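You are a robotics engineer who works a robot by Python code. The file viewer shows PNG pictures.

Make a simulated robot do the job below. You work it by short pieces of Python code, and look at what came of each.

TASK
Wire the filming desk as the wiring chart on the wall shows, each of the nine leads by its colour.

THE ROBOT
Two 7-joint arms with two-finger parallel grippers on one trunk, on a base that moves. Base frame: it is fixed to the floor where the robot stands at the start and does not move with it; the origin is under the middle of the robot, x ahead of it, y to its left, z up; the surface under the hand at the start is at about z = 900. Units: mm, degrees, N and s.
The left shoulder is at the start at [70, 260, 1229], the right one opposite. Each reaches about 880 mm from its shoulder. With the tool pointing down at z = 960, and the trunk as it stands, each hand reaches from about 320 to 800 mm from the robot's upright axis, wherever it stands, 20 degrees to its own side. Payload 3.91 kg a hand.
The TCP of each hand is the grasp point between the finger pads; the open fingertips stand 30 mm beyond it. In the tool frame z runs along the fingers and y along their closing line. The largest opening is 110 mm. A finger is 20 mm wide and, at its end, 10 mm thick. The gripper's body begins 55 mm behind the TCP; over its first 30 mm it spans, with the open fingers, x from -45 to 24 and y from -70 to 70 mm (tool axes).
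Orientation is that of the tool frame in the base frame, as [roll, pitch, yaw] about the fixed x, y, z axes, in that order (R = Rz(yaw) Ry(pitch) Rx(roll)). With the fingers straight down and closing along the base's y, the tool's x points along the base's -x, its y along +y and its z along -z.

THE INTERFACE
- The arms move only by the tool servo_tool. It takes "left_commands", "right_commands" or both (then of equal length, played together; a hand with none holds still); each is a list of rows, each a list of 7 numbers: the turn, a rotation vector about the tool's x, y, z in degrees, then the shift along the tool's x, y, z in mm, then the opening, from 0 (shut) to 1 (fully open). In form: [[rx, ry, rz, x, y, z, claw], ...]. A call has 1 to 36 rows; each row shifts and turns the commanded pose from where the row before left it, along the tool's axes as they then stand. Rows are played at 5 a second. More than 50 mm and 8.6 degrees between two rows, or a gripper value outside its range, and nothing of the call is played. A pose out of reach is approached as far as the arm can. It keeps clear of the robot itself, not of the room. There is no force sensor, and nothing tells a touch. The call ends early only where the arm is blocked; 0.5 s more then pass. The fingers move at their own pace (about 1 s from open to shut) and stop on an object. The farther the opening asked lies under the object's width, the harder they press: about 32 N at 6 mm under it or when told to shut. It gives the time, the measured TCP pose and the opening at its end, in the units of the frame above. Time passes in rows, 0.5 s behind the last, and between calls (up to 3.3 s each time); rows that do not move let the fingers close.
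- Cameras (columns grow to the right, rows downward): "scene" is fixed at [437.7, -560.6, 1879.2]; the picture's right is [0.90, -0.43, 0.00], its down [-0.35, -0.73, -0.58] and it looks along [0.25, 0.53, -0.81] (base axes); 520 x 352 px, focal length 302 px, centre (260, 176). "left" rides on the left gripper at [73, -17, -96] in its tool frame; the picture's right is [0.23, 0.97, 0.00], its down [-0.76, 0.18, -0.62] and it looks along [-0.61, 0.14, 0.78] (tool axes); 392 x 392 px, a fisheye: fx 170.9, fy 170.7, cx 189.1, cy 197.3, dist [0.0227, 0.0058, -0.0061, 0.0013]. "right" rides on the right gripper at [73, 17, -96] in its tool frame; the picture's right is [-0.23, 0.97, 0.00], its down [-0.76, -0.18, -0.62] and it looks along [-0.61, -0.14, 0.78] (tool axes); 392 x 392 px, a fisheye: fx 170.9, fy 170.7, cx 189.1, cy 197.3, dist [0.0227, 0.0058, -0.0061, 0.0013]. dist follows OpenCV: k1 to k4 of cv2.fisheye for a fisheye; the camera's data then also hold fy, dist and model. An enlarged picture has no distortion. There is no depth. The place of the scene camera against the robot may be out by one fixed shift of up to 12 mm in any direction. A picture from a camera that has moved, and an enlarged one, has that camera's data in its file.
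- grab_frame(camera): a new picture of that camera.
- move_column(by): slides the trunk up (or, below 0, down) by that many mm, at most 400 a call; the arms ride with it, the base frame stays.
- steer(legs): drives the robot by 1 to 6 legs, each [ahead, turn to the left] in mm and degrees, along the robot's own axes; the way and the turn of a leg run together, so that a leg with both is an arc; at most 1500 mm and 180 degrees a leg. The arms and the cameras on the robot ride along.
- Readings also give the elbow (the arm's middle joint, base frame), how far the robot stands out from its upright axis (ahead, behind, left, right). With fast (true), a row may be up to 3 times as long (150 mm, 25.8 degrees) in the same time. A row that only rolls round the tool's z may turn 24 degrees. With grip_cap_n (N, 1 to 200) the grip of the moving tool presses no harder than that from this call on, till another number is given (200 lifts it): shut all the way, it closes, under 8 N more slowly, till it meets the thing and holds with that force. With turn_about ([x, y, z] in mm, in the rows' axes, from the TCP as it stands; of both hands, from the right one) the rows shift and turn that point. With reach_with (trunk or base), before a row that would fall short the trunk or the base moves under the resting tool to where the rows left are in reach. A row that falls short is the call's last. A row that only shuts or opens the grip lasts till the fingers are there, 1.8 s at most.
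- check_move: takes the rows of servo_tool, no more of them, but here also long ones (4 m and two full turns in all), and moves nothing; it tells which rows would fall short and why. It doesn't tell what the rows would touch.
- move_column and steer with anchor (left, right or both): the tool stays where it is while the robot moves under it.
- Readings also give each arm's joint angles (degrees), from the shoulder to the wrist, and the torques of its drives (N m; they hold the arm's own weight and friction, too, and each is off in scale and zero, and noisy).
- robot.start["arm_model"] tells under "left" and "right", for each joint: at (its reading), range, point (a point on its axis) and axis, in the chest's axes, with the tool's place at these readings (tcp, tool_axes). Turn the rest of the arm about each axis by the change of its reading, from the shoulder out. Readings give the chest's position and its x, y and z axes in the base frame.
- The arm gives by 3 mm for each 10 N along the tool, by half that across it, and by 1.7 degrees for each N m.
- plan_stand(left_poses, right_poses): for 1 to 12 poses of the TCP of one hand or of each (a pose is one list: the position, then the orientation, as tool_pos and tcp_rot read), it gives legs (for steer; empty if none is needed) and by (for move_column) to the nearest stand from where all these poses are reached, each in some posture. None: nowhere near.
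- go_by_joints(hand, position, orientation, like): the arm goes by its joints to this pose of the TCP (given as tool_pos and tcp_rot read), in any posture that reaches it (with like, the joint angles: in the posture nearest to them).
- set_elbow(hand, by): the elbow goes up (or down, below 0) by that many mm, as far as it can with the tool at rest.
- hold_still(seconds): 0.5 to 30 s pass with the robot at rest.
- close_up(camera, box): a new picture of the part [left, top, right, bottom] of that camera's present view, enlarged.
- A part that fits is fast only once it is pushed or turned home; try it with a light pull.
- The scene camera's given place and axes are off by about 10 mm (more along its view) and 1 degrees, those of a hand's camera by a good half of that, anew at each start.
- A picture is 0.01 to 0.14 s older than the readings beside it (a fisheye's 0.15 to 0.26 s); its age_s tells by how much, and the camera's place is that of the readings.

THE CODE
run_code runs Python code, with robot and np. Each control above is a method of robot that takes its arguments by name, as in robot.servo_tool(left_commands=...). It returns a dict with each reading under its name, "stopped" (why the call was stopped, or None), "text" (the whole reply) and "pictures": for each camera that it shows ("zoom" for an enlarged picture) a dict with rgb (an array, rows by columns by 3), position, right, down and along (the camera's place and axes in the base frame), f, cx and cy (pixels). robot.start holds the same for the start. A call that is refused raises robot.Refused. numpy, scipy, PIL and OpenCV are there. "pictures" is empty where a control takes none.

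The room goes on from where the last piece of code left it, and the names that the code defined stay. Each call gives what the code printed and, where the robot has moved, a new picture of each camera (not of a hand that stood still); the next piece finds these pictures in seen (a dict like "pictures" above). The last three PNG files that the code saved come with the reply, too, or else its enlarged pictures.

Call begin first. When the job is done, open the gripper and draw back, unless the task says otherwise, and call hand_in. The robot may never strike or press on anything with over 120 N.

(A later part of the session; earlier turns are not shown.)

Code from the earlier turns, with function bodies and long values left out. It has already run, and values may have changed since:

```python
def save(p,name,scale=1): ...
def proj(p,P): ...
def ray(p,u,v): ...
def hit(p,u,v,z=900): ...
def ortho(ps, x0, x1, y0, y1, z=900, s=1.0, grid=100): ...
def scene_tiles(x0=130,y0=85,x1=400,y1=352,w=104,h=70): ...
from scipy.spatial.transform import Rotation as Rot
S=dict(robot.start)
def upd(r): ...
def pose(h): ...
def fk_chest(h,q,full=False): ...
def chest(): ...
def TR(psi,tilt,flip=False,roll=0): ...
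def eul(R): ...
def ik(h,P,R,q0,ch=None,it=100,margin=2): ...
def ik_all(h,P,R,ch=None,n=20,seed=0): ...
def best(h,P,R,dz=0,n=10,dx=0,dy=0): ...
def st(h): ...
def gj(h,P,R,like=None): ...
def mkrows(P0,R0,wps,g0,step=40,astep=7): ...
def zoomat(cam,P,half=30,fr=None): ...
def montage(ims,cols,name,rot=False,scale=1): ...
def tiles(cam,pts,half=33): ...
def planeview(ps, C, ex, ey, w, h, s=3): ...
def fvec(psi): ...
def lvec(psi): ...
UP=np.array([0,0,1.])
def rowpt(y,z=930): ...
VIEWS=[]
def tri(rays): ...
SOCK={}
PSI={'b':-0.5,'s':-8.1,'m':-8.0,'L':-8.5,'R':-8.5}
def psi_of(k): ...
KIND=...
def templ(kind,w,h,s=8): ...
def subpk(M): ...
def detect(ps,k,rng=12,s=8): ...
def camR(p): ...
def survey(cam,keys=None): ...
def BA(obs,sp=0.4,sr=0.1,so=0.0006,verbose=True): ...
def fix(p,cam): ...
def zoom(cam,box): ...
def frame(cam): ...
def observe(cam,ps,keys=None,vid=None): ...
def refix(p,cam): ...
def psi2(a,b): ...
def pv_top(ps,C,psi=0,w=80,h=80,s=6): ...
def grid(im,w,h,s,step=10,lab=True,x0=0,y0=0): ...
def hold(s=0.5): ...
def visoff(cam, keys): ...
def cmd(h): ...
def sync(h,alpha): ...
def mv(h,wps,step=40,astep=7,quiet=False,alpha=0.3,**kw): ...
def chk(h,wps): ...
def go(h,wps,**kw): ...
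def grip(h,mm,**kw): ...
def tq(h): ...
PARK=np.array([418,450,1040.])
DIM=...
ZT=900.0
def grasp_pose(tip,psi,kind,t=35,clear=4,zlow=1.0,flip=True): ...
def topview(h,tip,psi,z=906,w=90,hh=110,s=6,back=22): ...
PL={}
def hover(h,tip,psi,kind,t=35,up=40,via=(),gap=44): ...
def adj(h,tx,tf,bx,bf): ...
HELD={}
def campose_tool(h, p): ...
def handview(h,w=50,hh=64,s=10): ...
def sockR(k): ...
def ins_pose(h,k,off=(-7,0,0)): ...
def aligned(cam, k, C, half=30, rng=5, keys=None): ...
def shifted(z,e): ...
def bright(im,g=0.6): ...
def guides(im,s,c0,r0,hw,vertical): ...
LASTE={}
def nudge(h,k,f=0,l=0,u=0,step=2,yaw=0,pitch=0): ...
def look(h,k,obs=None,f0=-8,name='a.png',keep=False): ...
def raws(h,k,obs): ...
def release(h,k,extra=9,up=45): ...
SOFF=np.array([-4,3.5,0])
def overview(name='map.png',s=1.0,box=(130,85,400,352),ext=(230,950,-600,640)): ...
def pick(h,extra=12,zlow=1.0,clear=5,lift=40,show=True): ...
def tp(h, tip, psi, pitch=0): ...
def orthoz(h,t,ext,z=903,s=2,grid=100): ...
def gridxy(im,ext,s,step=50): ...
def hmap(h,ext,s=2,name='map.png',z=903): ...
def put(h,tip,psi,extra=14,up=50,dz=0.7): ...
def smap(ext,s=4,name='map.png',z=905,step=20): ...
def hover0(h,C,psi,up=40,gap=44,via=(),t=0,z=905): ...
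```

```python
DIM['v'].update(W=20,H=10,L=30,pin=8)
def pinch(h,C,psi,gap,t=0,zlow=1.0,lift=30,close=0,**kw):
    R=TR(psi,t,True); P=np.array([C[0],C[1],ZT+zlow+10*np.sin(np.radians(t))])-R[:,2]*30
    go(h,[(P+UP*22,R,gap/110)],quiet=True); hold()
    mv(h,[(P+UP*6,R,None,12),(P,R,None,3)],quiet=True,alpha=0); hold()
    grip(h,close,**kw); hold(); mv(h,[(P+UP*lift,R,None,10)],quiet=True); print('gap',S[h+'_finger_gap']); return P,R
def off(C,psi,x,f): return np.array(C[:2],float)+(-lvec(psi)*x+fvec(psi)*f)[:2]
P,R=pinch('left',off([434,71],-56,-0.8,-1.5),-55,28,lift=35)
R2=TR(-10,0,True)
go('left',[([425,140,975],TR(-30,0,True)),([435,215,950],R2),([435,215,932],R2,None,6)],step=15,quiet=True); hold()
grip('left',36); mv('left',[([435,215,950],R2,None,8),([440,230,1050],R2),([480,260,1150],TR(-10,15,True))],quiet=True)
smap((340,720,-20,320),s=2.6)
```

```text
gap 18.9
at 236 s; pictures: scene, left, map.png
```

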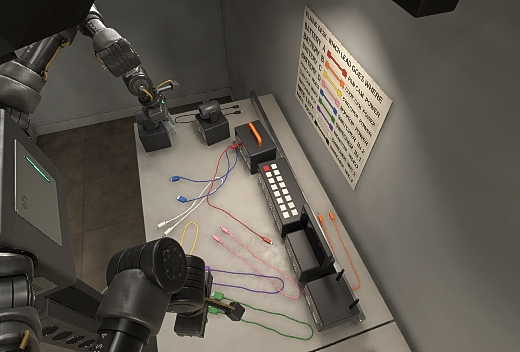

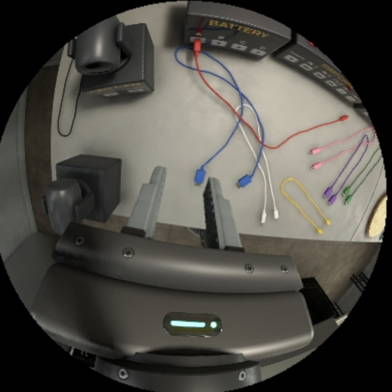

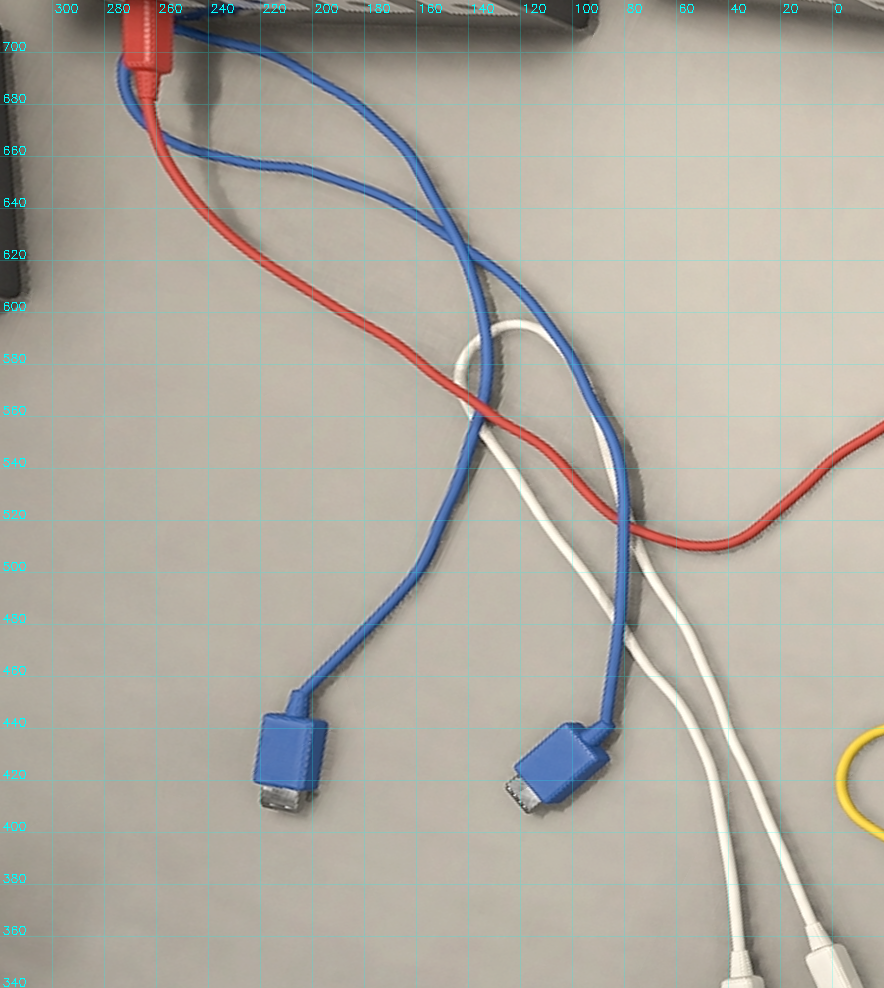

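```python
go('left',[([520,340,1200],TR(-10,15,True))],quiet=True)
hover('right',[411,122],132,'v',via=[([470,-200,1150],TR(20,10,True)),([450,0,1080],TR(90,25,True))],gap=56)
st('right')
```

```text
right [442.6  88.1 972.3] [-179.8  -35.2  131.9] gap 55.9 q [90.9, -2.2, -122.8, 81.7, -30.7, 29.7, -128.3]
at 244 s; pictures: scene, right, left, top.png
```

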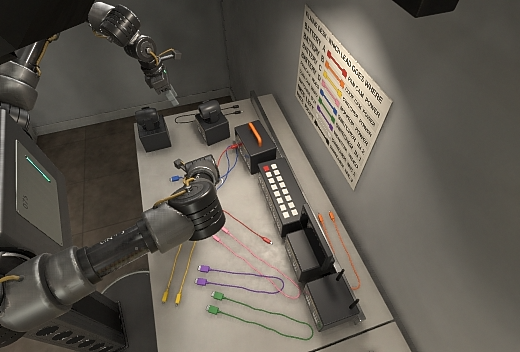

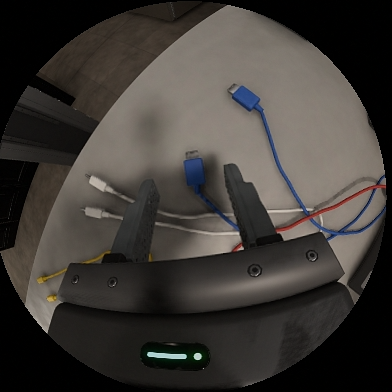

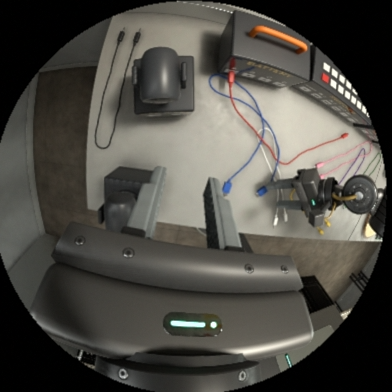

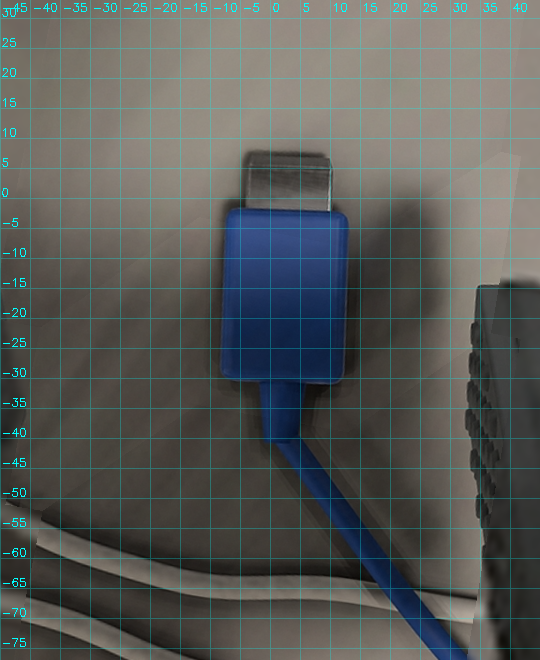

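```python
DIM['v'].update(L=28,pin=9)
adj('right',3.1,7.2,1.6,-40); pick('right',lift=50)
go('right',[tp('right',[480,90,985],100),tp('right',[570,30,990],45),tp('right',[640,-25,965],-8),(*ins_pose('right','s2',(-30,0,5)),None,15),(*ins_pose('right','s2',(-9,0,0)),None,8)],step=22,astep=6); hold()
def obs_pose(k,side,az=55,dist=240,t=40,z=985,turn=12):
    # side=+1: from the left
    psi=psi_of(k)-side*(az-turn); C=SOCK[k]-fvec(psi_of(k)-side*az)*dist; C[2]=z; return C,TR(psi,t,True)
w=obs_pose('s2',1); print(w[0],chk('left',[([560,200,1130],w[1]),w]))
```

```text
picked; err at grasp [ 0.79 -0.22  2.49] gap 18.8
right at [659.1 -33.2 964.9] err [ 0.09 -0.29 -0.8 ] rot err [ 0.16 -0.02  0.01] gap 18.8
[598.69 174.4  985.  ] every row is in reach
at 258 s; pictures: scene, right, hand.png
```

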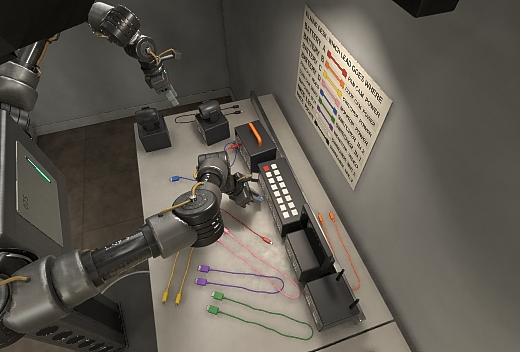

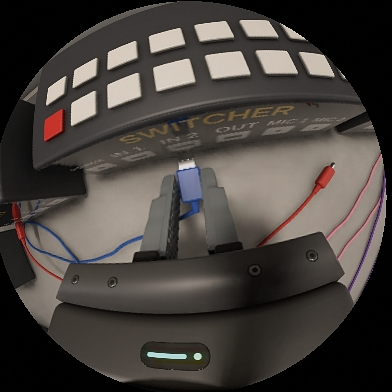

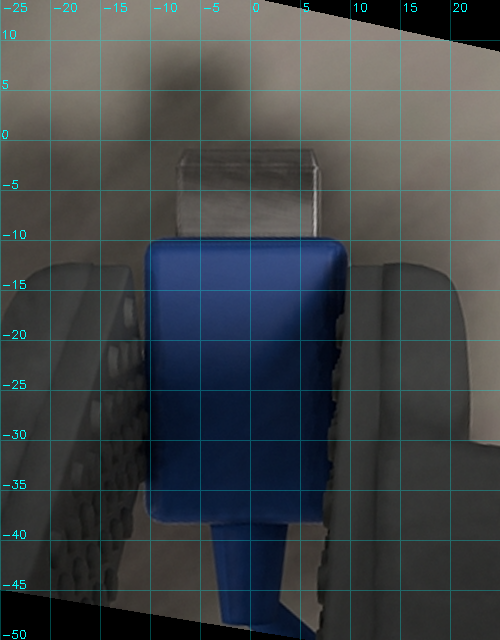

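```python
go('left',[([560,200,1130],w[1],0.15),w],quiet=True); hold()
o=look('right','s2','left')
```

```text
right det shift [ 0.3  -0.02  0.08] scores 0.88 0.92 cam at [-38. -15. 142.]
left det shift [ 0.76  1.25 -0.94] scores 0.97 0.99 cam at [-129.  208.  172.]
at 261 s; pictures: scene, left, a.png
```

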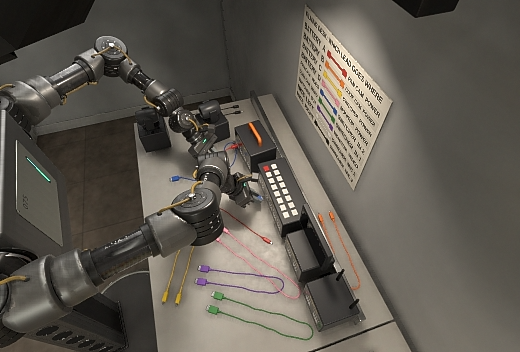

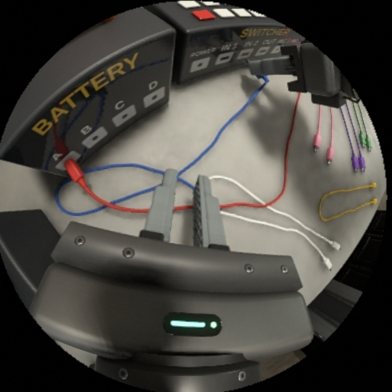

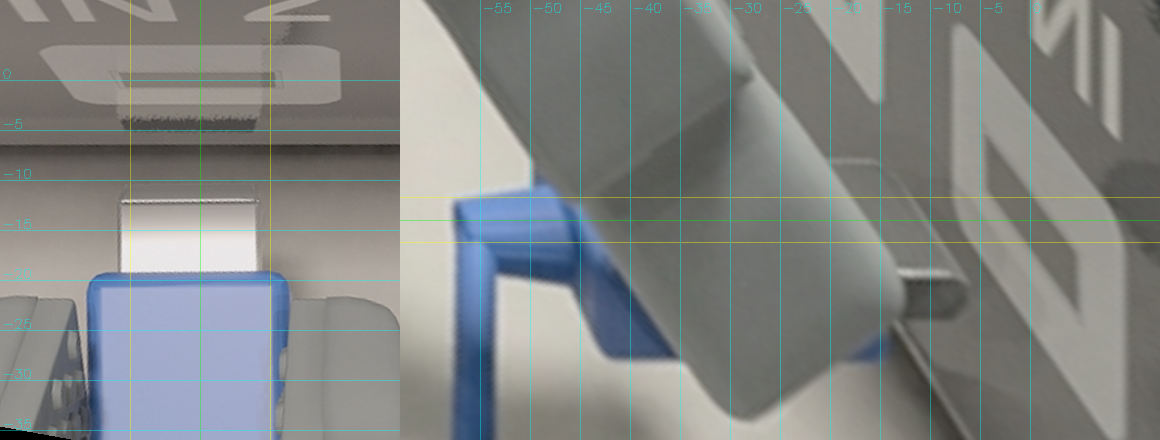

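```python
def look(h,k,obs=None,f0=-8,name='a.png',keep=False):
    Rs=sockR(k); C=SOCK[k]+Rs[:,0]*(f0-5); ims=[]; out={}; d=DIM[KIND[k]]
    for cam in [h]+([obs] if obs else []):
        z,e,sc,sc2=aligned(cam,k,C); v=Rs.T@(z['position']-SOCK[k]); how='det'
        if sc2>0.86 and not keep: LASTE[cam]=(z['position']+e,z['position'],cmd(cam)[0].copy()); z=shifted(z,e)
        elif cam in LASTE and np.linalg.norm(cmd(cam)[0]-LASTE[cam][2])<0.01 and cam!=h: z=shifted(z,LASTE[cam][0]-z['position']); how='kept'
        else: how='raw'
        out[cam]=z; q=v[2]/v[1]
        print(cam,how,'shift',Rs.T@e,'scores %.2f %.2f'%(sc,sc2),'cam at',v.round(0),'' if cam==h else 'u_true=u_seen+%.2f*l'%q)
        if cam==h: ims.append(guides(bright(planeview(z,SOCK[k]-Rs[:,0]*14,-Rs[:,1],Rs[:,0],40,44,10)),10,200,80,d['pw']/2,True))
        else:
            hw=d['ph']/2+d['pw']/2*abs(q) if KIND[k]=='v' else d['ph']/2*np.hypot(1,q)
            ims.append(guides(bright(planeview(z,SOCK[k]-Rs[:,0]*25,Rs[:,0],UP,76,44,10)),10,630,220,hw,False))
    save(np.hstack(ims),name); return out
nudge('right','s2',5,-1.15,0.9); o=look('right','s2','left')
```

```text
right raw shift [-0.11  1.38  0.15] scores 0.77 0.68 cam at [-32. -18. 143.] 
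left det shift [ 0.62  0.94 -0.67] scores 0.83 0.91 cam at [-129.  208.  172.] u_true=u_seen+0.83*l
at 263 s; pictures: scene, right, a.png
```

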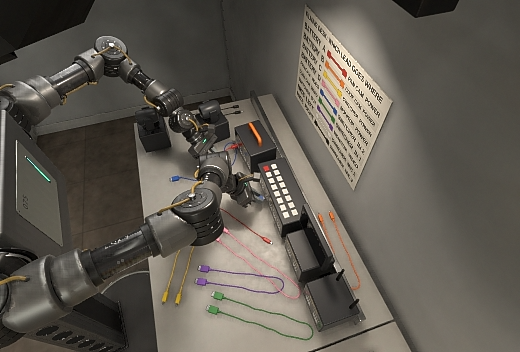

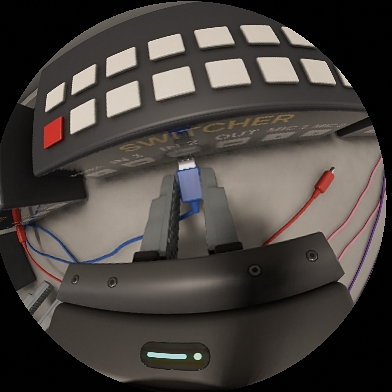

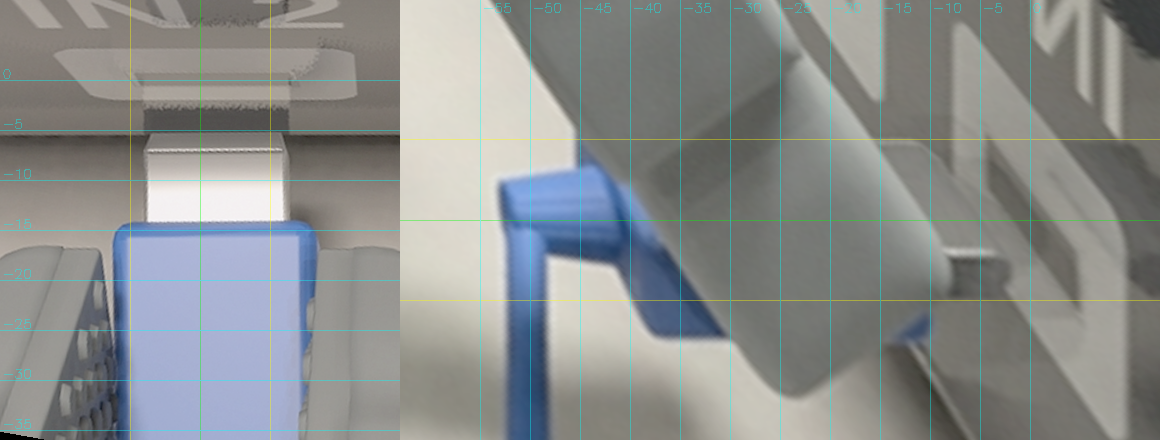

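```python
def force(h,t0):
    p,r,pts,axs=fk_chest(h,S[h+'_joint angles'],True); J=np.cross(axs,p-pts)/1000; w=1/np.array([1.2,1.2,1.0,0.7,0.3,0.25,0.1])
    sg=1; F=np.linalg.lstsq(J*w[:,None],(tq(h)-t0)*w,rcond=None)[0]; return F
T0={}
def gapview(h,k,obs=None,name='a.png',extra=()):
    Rs=sockR(k); z=zoomat(h,SOCK[k]-Rs[:,0]*8,30); ims=[bright(planeview(z,SOCK[k]-Rs[:,0]*10+UP*5,-Rs[:,1],Rs[:,0],44,44,9))]
    if obs: ims.append(bright(zoomat(obs,SOCK[k]-Rs[:,0]*12,16)['rgb']))
    return ims
def push(h,k,dist,obs=None,first=True):
    if first: T0[h]=tq(h)
    nudge(h,k,dist,0,0,step=1.8); print('lag',sockR(k).T@(pose(h)[0]-cmd(h)[0]),'force',sockR(k).T@force(h,T0[h]))
    return gapview(h,k,obs)
a=push('right','s2',17,'left'); b=push('right','s2',3,'left',False); montage(a+b,4,'a.png')
```

```text
right at [674.7 -35.4 966.2] err [-5.95  1.87 -0.16] rot err [0.28 0.57 0.16] gap 18.8
lag [-6.17  1.1  -0.16] force [7.45 0.08 3.35]
right at [679.3 -36.7 965.9] err [-4.32  1.   -0.46] rot err [0.28 0.57 0.16] gap 18.8
lag [-4.42  0.37 -0.46] force [ 7.4  -0.16  3.08]
at 266 s; pictures: scene, right, a.png
```

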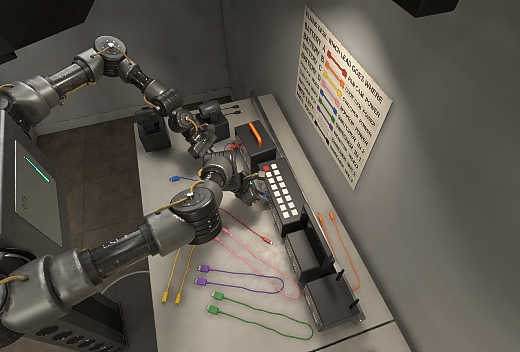

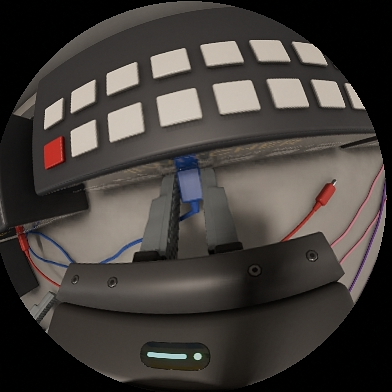

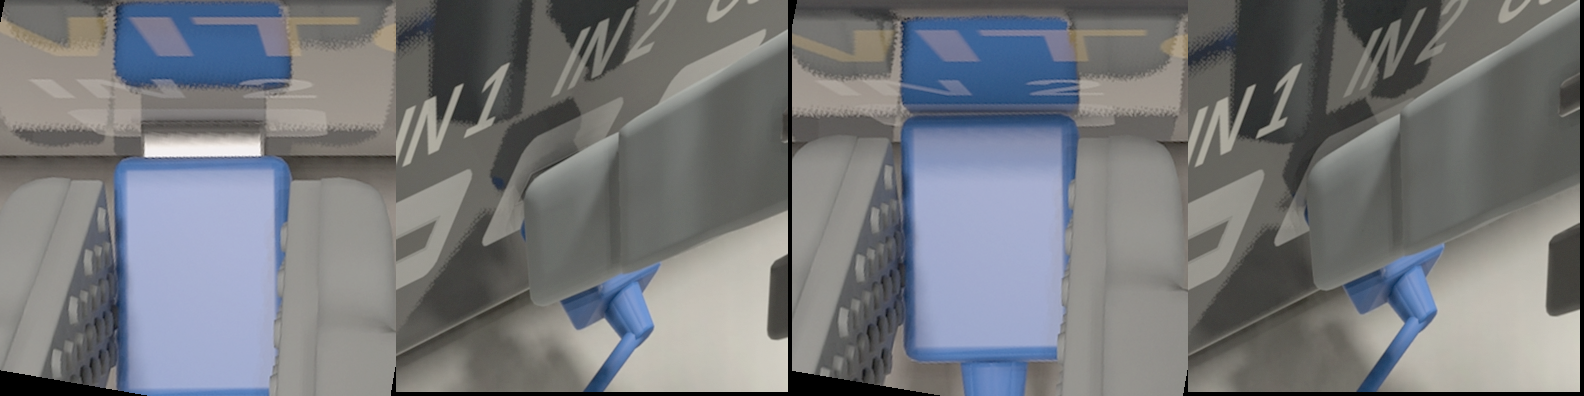

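```python
def tug(h,k,over,obs=None,pull=3.5):
    # over: how far the command stands beyond the flush place
    nudge(h,k,1.5,0,0); f1=sockR(k).T@force(h,T0[h]); nudge(h,k,-(over+1.5+pull),0,0); f2=sockR(k).T@force(h,T0[h]); a=gapview(h,k,None)
    nudge(h,k,pull-0.5,0,0); print('press',f1,'pull',f2); return a
a=tug('right','s2',5.2); release('right','s2'); montage(a+gapview('right','s2','left'),3,'a.png')
```

```text
right at [679.4 -36.7 966. ] err [-5.71  1.21 -0.36] rot err [0.28 0.57 0.26] gap 18.8
press [ 8.96 -0.14  3.68] pull [-4.   -2.11 -2.46]
at 274 s; pictures: scene, right, a.png
```

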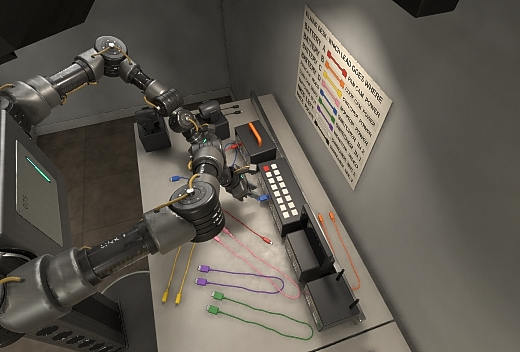

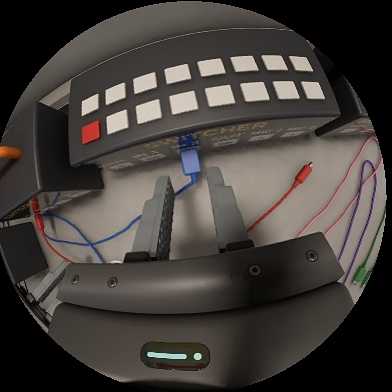

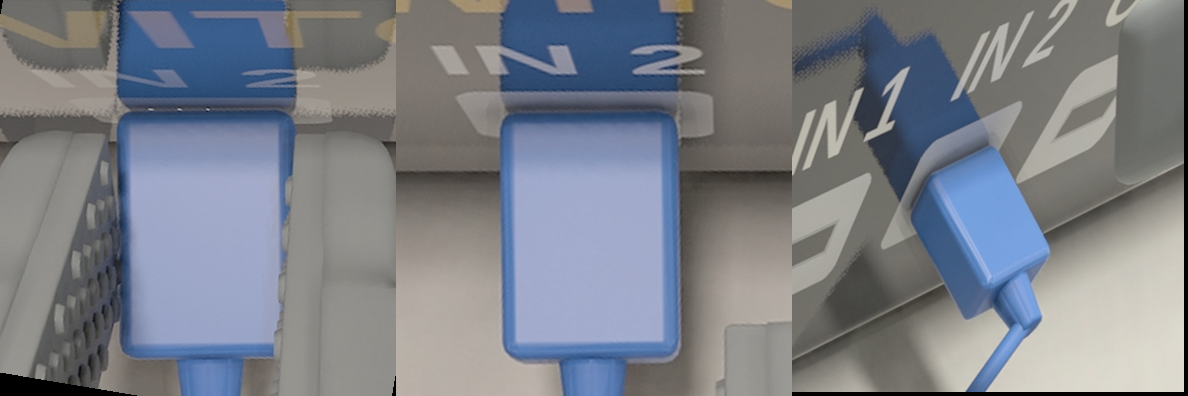

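```python
go('right',[([580,-120,1100],TR(-8,25,True)),([400,-380,1200],TR(-30,0,True))],quiet=True)
hover('left',[626,-160],-64,'dc',via=[([600,60,1060],TR(-60,35,True))])
```

```text
at 281 s; pictures: scene, right, left, top.png
```

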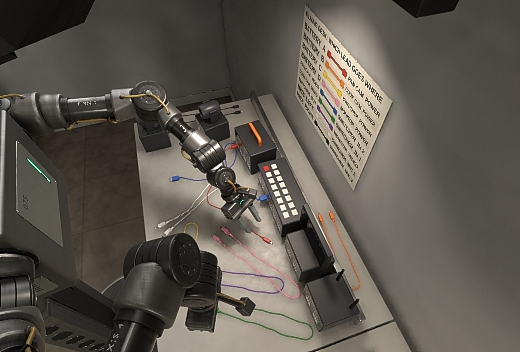

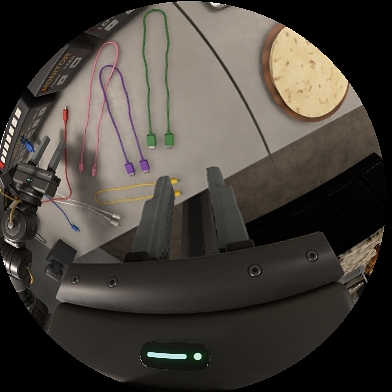

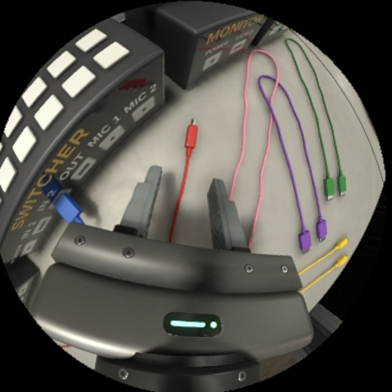

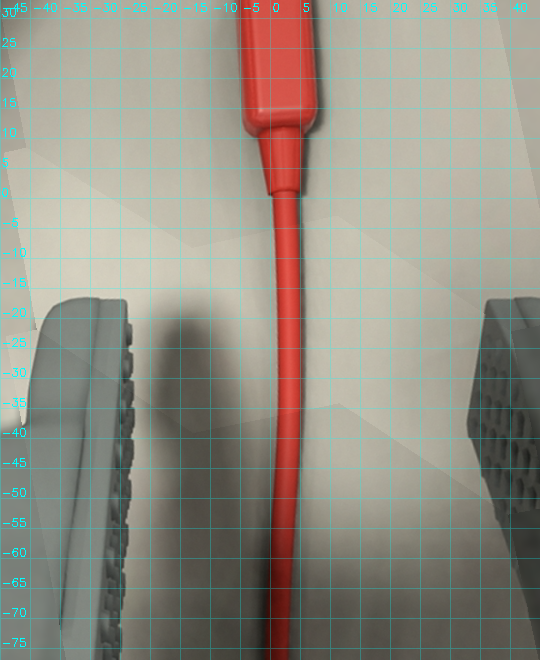

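```python
adj('left',-0.2,48.5,2.4,1.0); p=PL['left']; hover('left',p['tip'],p['psi'],'dc',gap=36)
```

```text
at 283 s; pictures: scene, left, top.png
```

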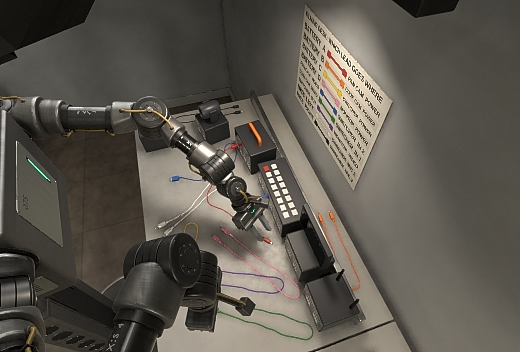

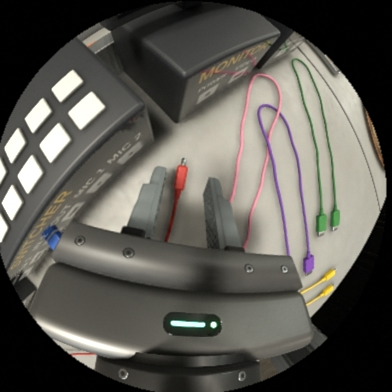

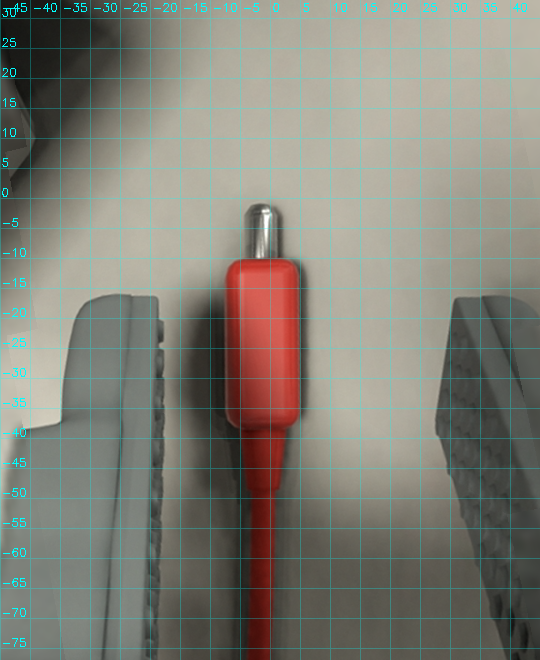

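```python
adj('left',-1.4,-1.0,-1.2,-48.5); pick('left',show=False)
go('left',[tp('left',[620,-120,1060],-65),tp('left',[600,60,1220],-50),tp('left',[590,230,1330],-20)],step=22,quiet=True); hold(1)
save(zoomat('scene',[570,150,950],55),'a.png',1.5)
```

```text
picked; err at grasp [-0.05 -0.08 -1.31] gap 10.5
at 297 s; pictures: scene, left, a.png
```

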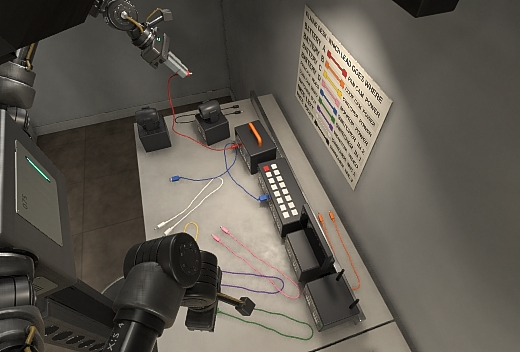

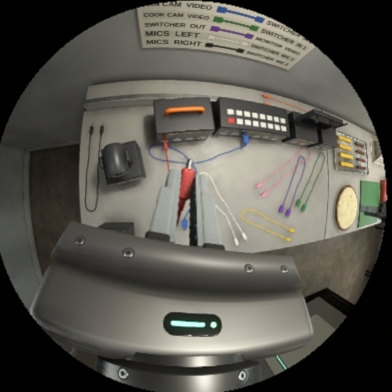

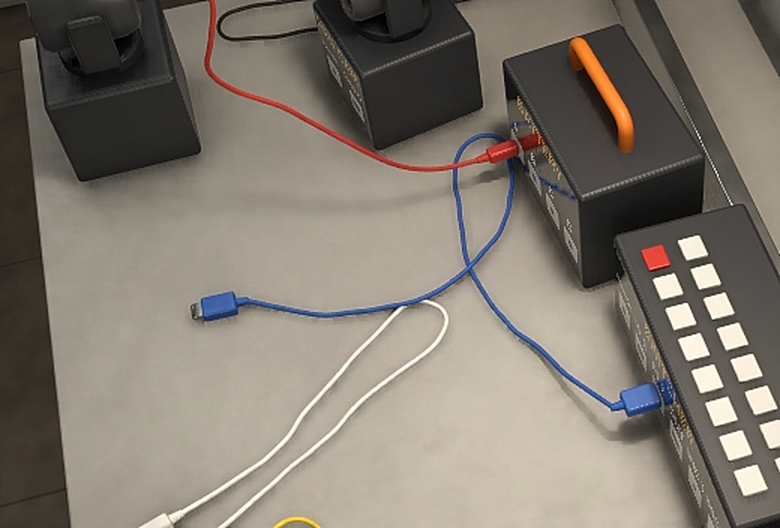

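```python
go('left',[tp('left',[700,290,1385],-10)],step=15,quiet=True)
hover0('right',[427,212],-5,gap=56,via=[([430,-100,1150],TR(-10,0,True)),([430,160,1080],TR(-5,0,True))])
```

```text
right hand would fall short: row 4, 5 (row 4: joint 2, 5 at its end (1 is at the shoulder); short by 5.0 mm and 0.0 degrees; no clear posture reaches the last pose from here; it does with the tool turned by [15.0, -1.0, 0.0] degrees about the base axes; with reach_with the robot looks for a place from which the rows are in reach)
Traceback (most recent call last):
  File "code67", line 3, in <module>
    hover0('right',[427,212],-5,gap=56,via=[([430,-100,1150],TR(-10,0,True)),([430,160,1080],TR(-5,0,True))])
    ~~~~~~^^^^^^^^^^^^^^^^^^^^^^^^^^^^^^^^^^^^^^^^^^^^^^^^^^^^^^^^^^^^^^^^^^^^^^^^^^^^^^^^^^^^^^^^^^^^^^^^^^^
  File "code56", line 4, in hover0
    go(h,list(via)+[(P,R,gap/110)],quiet=True); hold()
    ~~^^^^^^^^^^^^^^^^^^^^^^^^^^^^^^^^^^^^^^^^
  File "code30", line 24, in go
    if 'every row is in reach' not in c: print(c); raise RuntimeError('not in reach')
                                                   ^^^^^^^^^^^^^^^^^^^^^^^^^^^^^^^^^^
RuntimeError: not in reach
at 299 s; pictures: scene, left
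```

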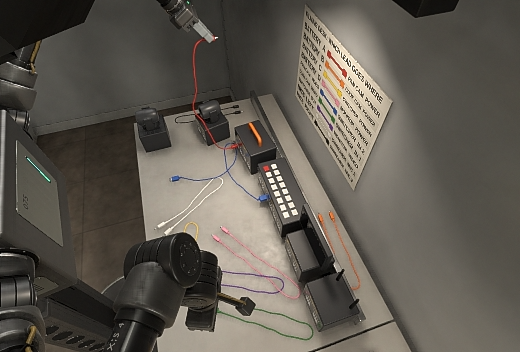

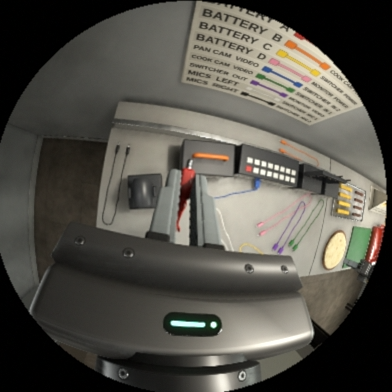

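```python
def bp(h,boot,psi):
    d=DIM[HELD[h]['kind']]; return tp(h,np.array(boot,float)+fvec(psi)*(d['pin']+d['L']+10),psi)
w=[bp('left',[610,305,1345],0),bp('left',[530,320,1270],10),bp('left',[450,295,1190],30),bp('left',[410,285,1120],50),bp('left',[410,315,1070],65),bp('left',[450,335,1020],75),bp('left',[495,365,970],80),bp('left',[508,395,935],80)]
go('left',w,step=14,quiet=True); hold()
put('left',[517,443],80,up=60)
go('left',[([500,330,1130],TR(60,25,True)),([470,260,1180],TR(0,25,True))],quiet=True); hold()
hmap('left',(300,740,-60,560),s=1.8)
```

```text
left hand would fall short: row 4 (row 4: joint 3, 4 at its end (1 is at the shoulder); short by 46.0 mm and 11.0 degrees; another posture of the arm reaches the last pose; with reach_with the robot looks for a place from which the rows are in reach)
Traceback (most recent call last):
  File "code68", line 5, in <module>
    go('left',w,step=14,quiet=True); hold()
    ~~^^^^^^^^^^^^^^^^^^^^^^^^^^^^^
  File "code30", line 24, in go
    if 'every row is in reach' not in c: print(c); raise RuntimeError('not in reach')
                                                   ^^^^^^^^^^^^^^^^^^^^^^^^^^^^^^^^^^
RuntimeError: not in reach
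at 299 s; pictures: scene
```

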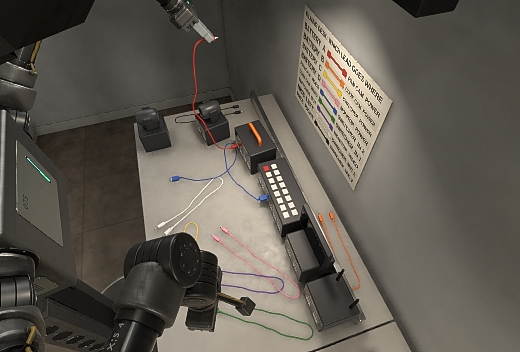

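```python
def bp(h,boot,psi,pitch=0):
    d=DIM[HELD[h]['kind']]; a=fvec(psi)*np.cos(np.radians(pitch))+UP*np.sin(np.radians(pitch)); return tp(h,np.array(boot,float)+a*(d['pin']+d['L']+10),psi,pitch)
w=[bp('left',[610,305,1345],0),bp('left',[530,320,1270],10,-20),bp('left',[450,295,1190],30,-33),bp('left',[410,285,1120],50,-33),bp('left',[410,315,1070],70,-25),bp('left',[450,325,1020],80,-10),bp('left',[495,365,970],80),bp('left',[508,395,935],80)]
go('left',w,step=14,quiet=True); hold()
put('left',[517,443],80,up=60)
go('left',[([500,330,1130],TR(60,25,True)),([500,260,1180],TR(0,25,True))],quiet=True); hold()
hmap('left',(300,740,-60,560),s=1.8)
```

```text
left at [508.7 399.7 943.9] err [-1.46 -4.5  11.89] rot err [-0.06  2.35  0.2 ] gap 10.5
left at [508.2 405.2 992.1] err [-1.52  2.35 -3.48] rot err [-0.06 -0.61 -0.  ] gap 25.6
at 318 s; pictures: scene, left, map.png
```

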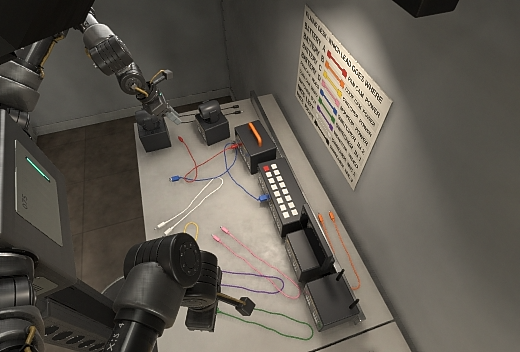

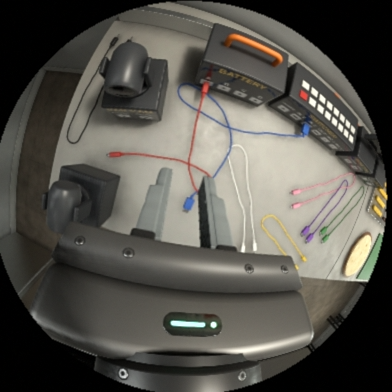

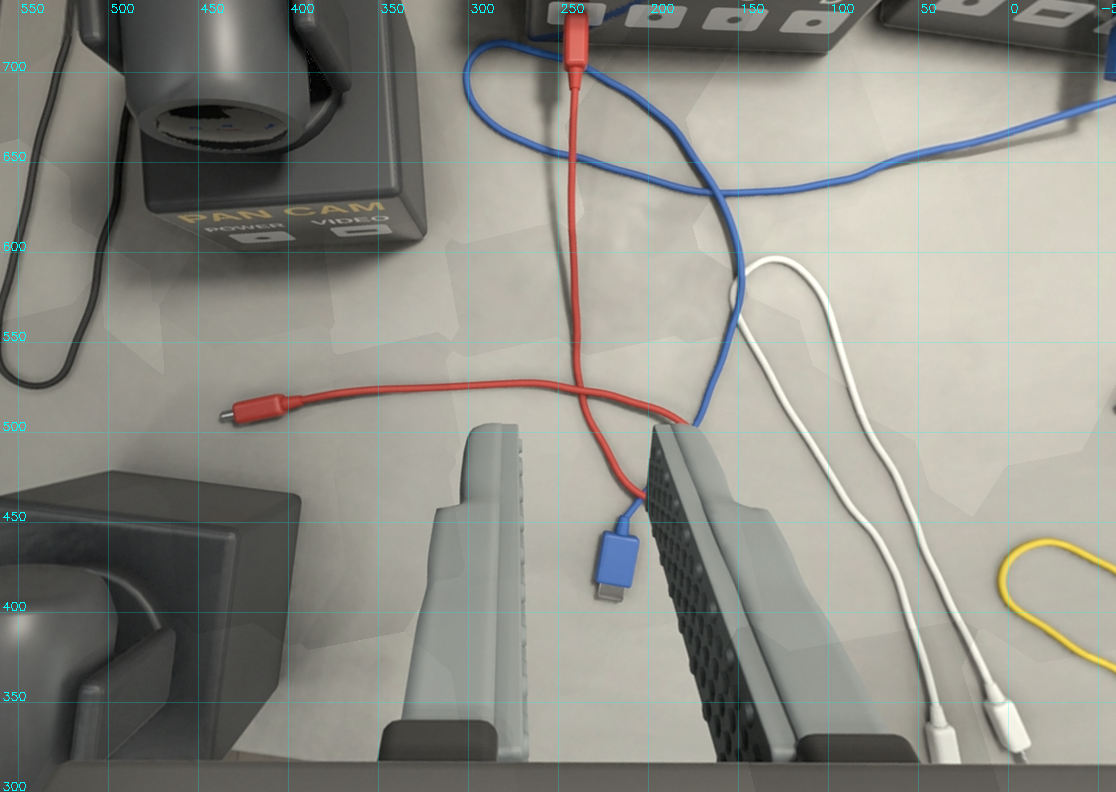

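```python
def fv(t,C,psi,w,h,s,y0): return grid(bright(planeview(t,C,-lvec(psi),UP,w,h,s),0.7),w,h,s,20,y0=y0)
fr=frame('left')
bC=(SOCK['bA']+SOCK['bD'])/2; sC=(SOCK['sP']+SOCK['sM2'])/2; mC=(SOCK['mP']+SOCK['mV'])/2; lC=(SOCK['L']+SOCK['R'])/2
def at(C,z): return np.array([C[0],C[1],z])
t=tiles('left',[[720,y,z] for y in(100,180,260) for z in(920,1000,1060)],40)
a=fv([refix(p,'left') for p in t],at(bC,990),PSI['b'],240,200,2.4,990)
V9=[refix(p,'right') for p in VIEWS[9][1]]
b=fv(V9,at(sC,990),PSI['s'],300,200,2.4,990)
c=fv(V9,at(mC,990),PSI['m'],240,200,2.4,990)
d=fv([refix(p,'right') for p in VIEWS[1][1]],at(lC,990),PSI['L'],300,200,2.4,990)
save(np.vstack([np.hstack([a,b]),np.hstack([c,d])]),'a.png')
go('right',[([520,-330,1250],TR(-8,40,True))],quiet=True); hold()
RF=frame('right'); RT_=tiles('right',[[x,y,z] for x in(760,880) for y in(-480,-380,-280,-180) for z in(900,1100)],40)
save(RF,'b.png',2.2)
```

```text
at 320 s; pictures: scene, right, a.png, b.png
```

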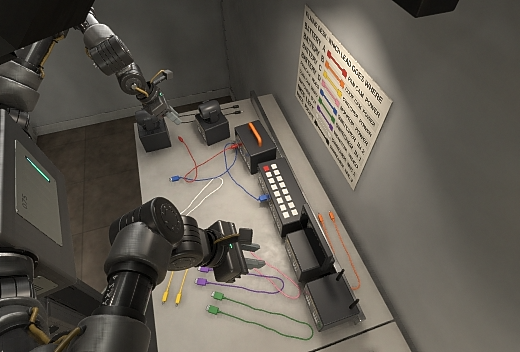

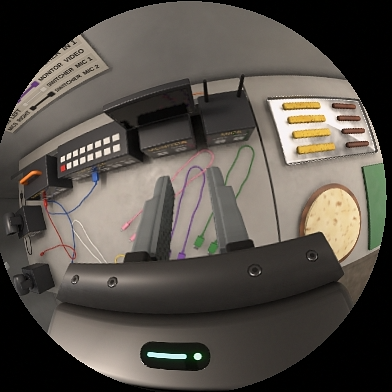

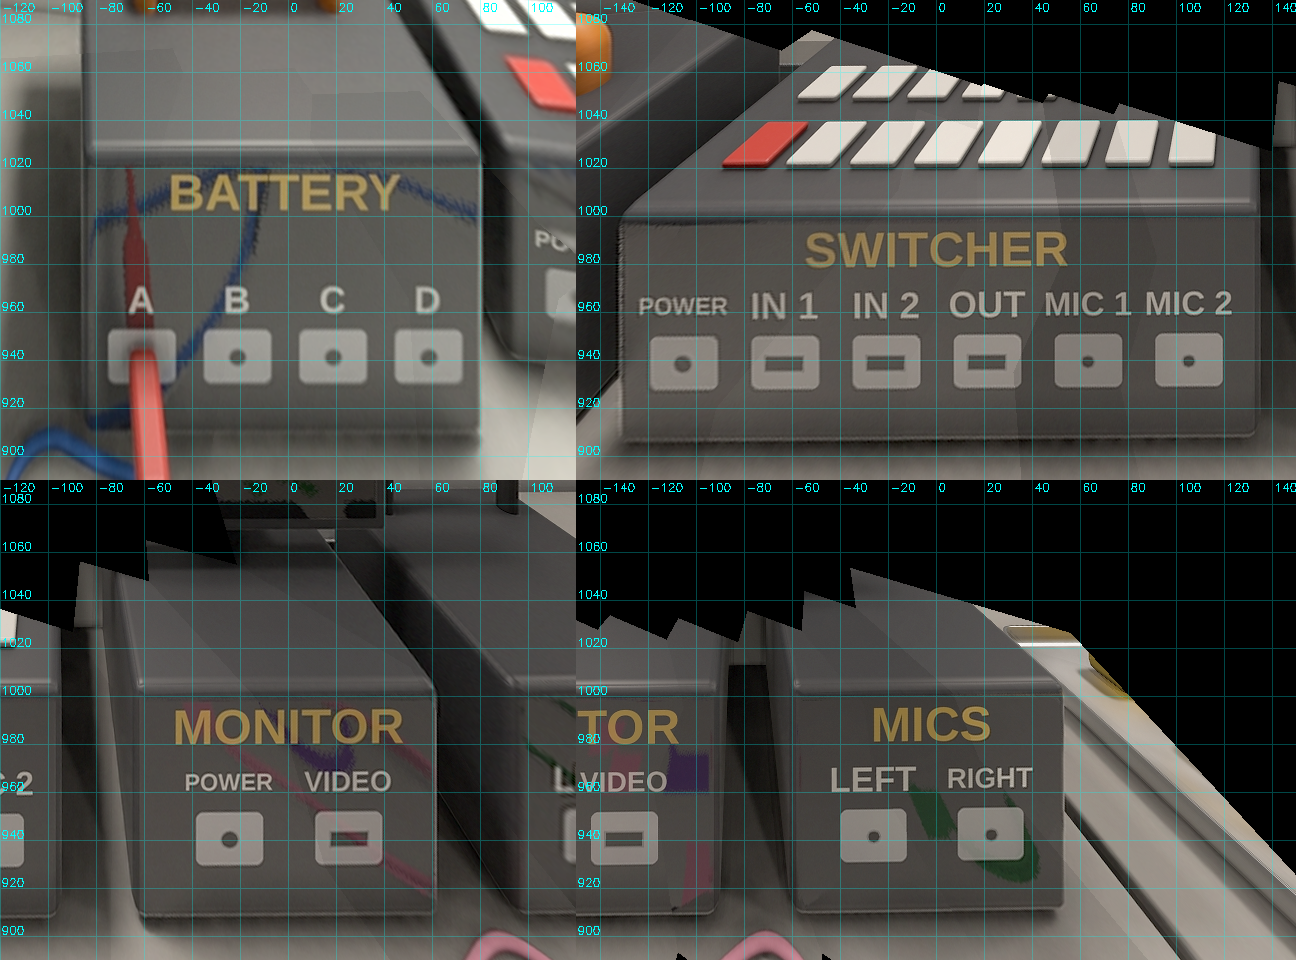

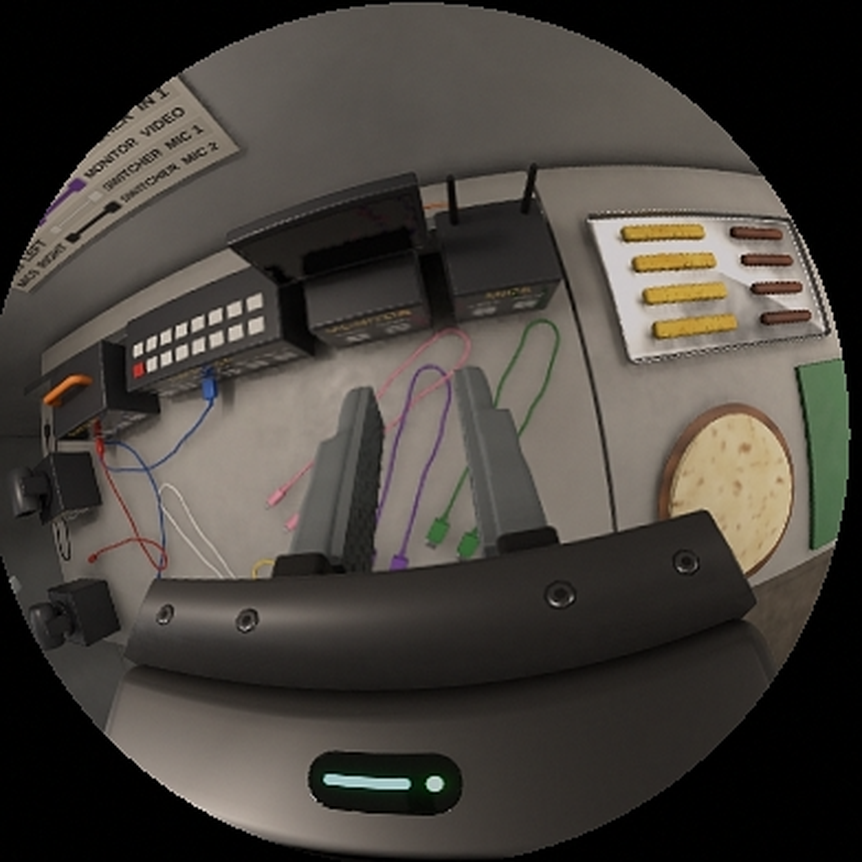

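```python
SF=shifted(frame('scene'),SOFF)
for n,a,b in(('scrL',(228,235),(302.4,203.4)),('scrR',(415,173),(332.9,256)),('ant1',(450,176),(343,270.8)),('ant2',(534,165),(357.4,300.3))):
    print(n,*tri([(RF['position'],ray(RF,a[0]/2.2,a[1]/2.2)),(SF['position'],ray(SF,*b))]))
print('wall',hit(RF,600/2.2,170/2.2),hit(RF,200/2.2,250/2.2),hit(SF,395,320),hit(SF,272,94))
# obstacles: name -> (centre xy, yaw, half f, half l, z0, z1)
def fbox(C,psi,f0,f1,hl,z0,z1,l=0): c=np.array(C,float)+fvec(psi)*(f0+f1)/2+lvec(psi)*l; return (c[:2],psi,(f1-f0)/2,hl,z0,z1)
OB={}
def setcam(n,c,psi):
    c=np.array([c[0],c[1],0.]); OB[n]=fbox(c,psi,-56,56,56,900,1005); OB[n+'head']=fbox(c,psi,-48,44,31,1000,1082); OB[n+'yoke']=fbox(c,psi,-17,17,42,1000,1068)
OB['bat']=fbox(bC,PSI['b'],0,115,83,900,1030); OB['handle']=fbox(bC,PSI['b'],40,70,60,1030,1075)
OB['sw']=fbox(sC,PSI['s'],0,110,133,900,1010); OB['mon']=fbox(mC,PSI['m'],0,110,63,900,1006); OB['mic']=fbox(lC,PSI['L'],0,110,57,900,1006)
pC=(SOCK['pP']+SOCK['pV'])/2; setcam('pan',pC+fvec(PSI['p'])*55,PSI['p']); setcam('cook',PARK,-7)
```

```text
scrL [ 729.93 -221.55 1142.4 ] [4.2 4.2]
scrR [ 727.75 -380.13 1122.94] [1.81 1.81]
ant1 [ 746.41 -414.91 1081.01] [0.5 0.5]
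ant2 [ 734.93 -492.89 1081.8 ] [1.26 1.26]
wall [ 839.8  -685.66  900.  ] [963.55 -33.11 900.  ] [ 872.21 -571.49  900.  ] [1009.84  503.76  900.  ]
at 320 s; pictures: none, as the robot has not moved
```

```python
OB['screen']=fbox([738,-292,0],PSI['m'],-14,14,100,1006,1145); OB['ant1']=fbox([746,-415,0],0,-7,7,7,1000,1088); OB['ant2']=fbox([735,-493,0],0,-7,7,7,1000,1088)
OB['wall']=fbox([945,0,0],-7,0,100,1200,800,2000); OB['rail']=fbox([825,0,0],-7,0,25,550,900,945)
def boxpts(x,y,z,d=12):
    g=[np.linspace(a,b,max(2,int(np.ceil((b-a)/d))+1)) for a,b in(x,y,z)]
    P=np.stack(np.meshgrid(*g,indexing='ij'),-1); m=np.zeros(P.shape[:3],bool); m[[0,-1]]=True; m[:,[0,-1]]=True; m[:,:,[0,-1]]=True
    return P[m]
def handpts(h,gap):
    sg=1 if h=='right' else -1; g=gap/2; parts={}
    parts['finger']=np.vstack([boxpts((-10,10),sorted((s*g,s*(g+11))),(2,30),8) for s in(1,-1)]+[boxpts((-12,12),sorted((s*g,s*(g+16))),(-55,2)) for s in(1,-1)])
    parts['rail']=boxpts((-24,24),(-70,70),(-80,-55)); parts['body']=np.vstack([boxpts((-30,30),(-72,72),(-130,-80)),boxpts((-45,-24),(-45,45),(-130,-55))])
    cy=10.5 if h=='right' else -23
    parts['cam']=np.vstack([boxpts((58,96),(cy-18,cy+18),(-128,-88)),boxpts((30,70),(cy-8,cy+8),(-160,-120))])
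    a=np.linspace(0,2*np.pi,24,endpoint=False)
    parts['wrist']=np.array([[r*np.cos(t),r*np.sin(t),z] for z,r in((-140,48),(-160,55),(-180,65),(-200,68),(-225,65),(-245,45)) for t in a])
    return parts
def boxdist(P,b):
    c,psi,hf,hl,z0,z1=b; d=P[:,:2]-c; q=np.stack([abs(d@fvec(psi)[:2])-hf,abs(d@lvec(psi)[:2])-hl,abs(P[:,2]-(z0+z1)/2)-(z1-z0)/2],1)
    return np.linalg.norm(np.maximum(q,0),axis=1)+np.minimum(q.max(1),0)
def segdist(P,a,b):
    t=np.clip((P-a)@(b-a)/((b-a)@(b-a)),0,1); return np.linalg.norm(P-a-t[:,None]*(b-a),axis=1)
from scipy.spatial import cKDTree
def clear(h,poses,gap=None,skip=()):
    gap=S[h+'_finger_gap'] if gap is None else gap; parts=handpts(h,gap); res={}
    o='left' if h=='right' else 'right'; Po,Ro=cmd(o); op=np.vstack(list(handpts(o,S[o+'_finger_gap']).values()))@Ro.T+Po; tree=cKDTree(op)
    wo=Po-Ro[:,2]*190; eo=np.array(S[o+'_elbow'])
    for i,(P,R) in enumerate(poses):
        for n,pts in parts.items():
            W=pts@R.T+P
            ds={k:boxdist(W,b).min() for k,b in OB.items() if not any(k.startswith(s) for s in skip)}
            ds['otherhand']=tree.query(W)[0].min()-6; ds['otherarm']=segdist(W,wo,eo).min()-70
            if n!='finger': ds['desk']=W[:,2].min()-900
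            for k,d in ds.items():
                if (n,k) not in res or d<res[(n,k)][0]: res[(n,k)]=(d,i)
    return sorted([(round(float(d),1),n,k,i) for (n,k),(d,i) in res.items()])
def pathposes(h,wps,step=15):
    P,R=cmd(h); out=[]
    for w in wps:
        P1=np.array(w[0],float); rv=Rot.from_matrix(R.T@w[1]).as_rotvec(); n=int(max(1,np.linalg.norm(P1-P)//step+1,np.degrees(np.linalg.norm(rv))//6+1))
        out+=[(P+(P1-P)*i/n,R@Rot.from_rotvec(rv*i/n).as_matrix()) for i in range(1,n+1)]; P,R=P1,w[1]
    return out
def go(h,wps,skip=(),margin=4,**kw):
    c=chk(h,wps)
    if 'every row is in reach' not in c: print(c); raise RuntimeError('not in reach')
    gs=[w[2]*110 for w in wps if len(w)>2 and w[2] is not None]
    pp=pathposes(h,wps); cl=clear(h,pp,max(gs+[S[h+'_finger_gap']]),skip)
    if cl[0][0]<margin: print('TOO CLOSE',cl[:4],len(pp),pp[cl[0][3]][0]); raise RuntimeError('clearance')
    if cl[0][0]<12: print('near',cl[:2])
    kw.setdefault('quiet',True)
    return mv(h,wps,**kw)
print(clear('left',[grasp_pose([517,443],80,'dc')],12)[:3]); print(clear('left',[grasp_pose([517,443],80,'dc',zlow=13)],12)[:3])
hmap('left',(330,700,330,660),s=2.2)
```

```text
[(-14.6, 'rail', 'cook', 0), (5.0, 'body', 'cook', 0), (10.7, 'rail', 'cookyoke', 0)]
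[(-4.7, 'rail', 'cook', 0), (9.6, 'rail', 'cookyoke', 0), (10.4, 'rail', 'cookhead', 0)]
at 320 s; pictures: map.png
```

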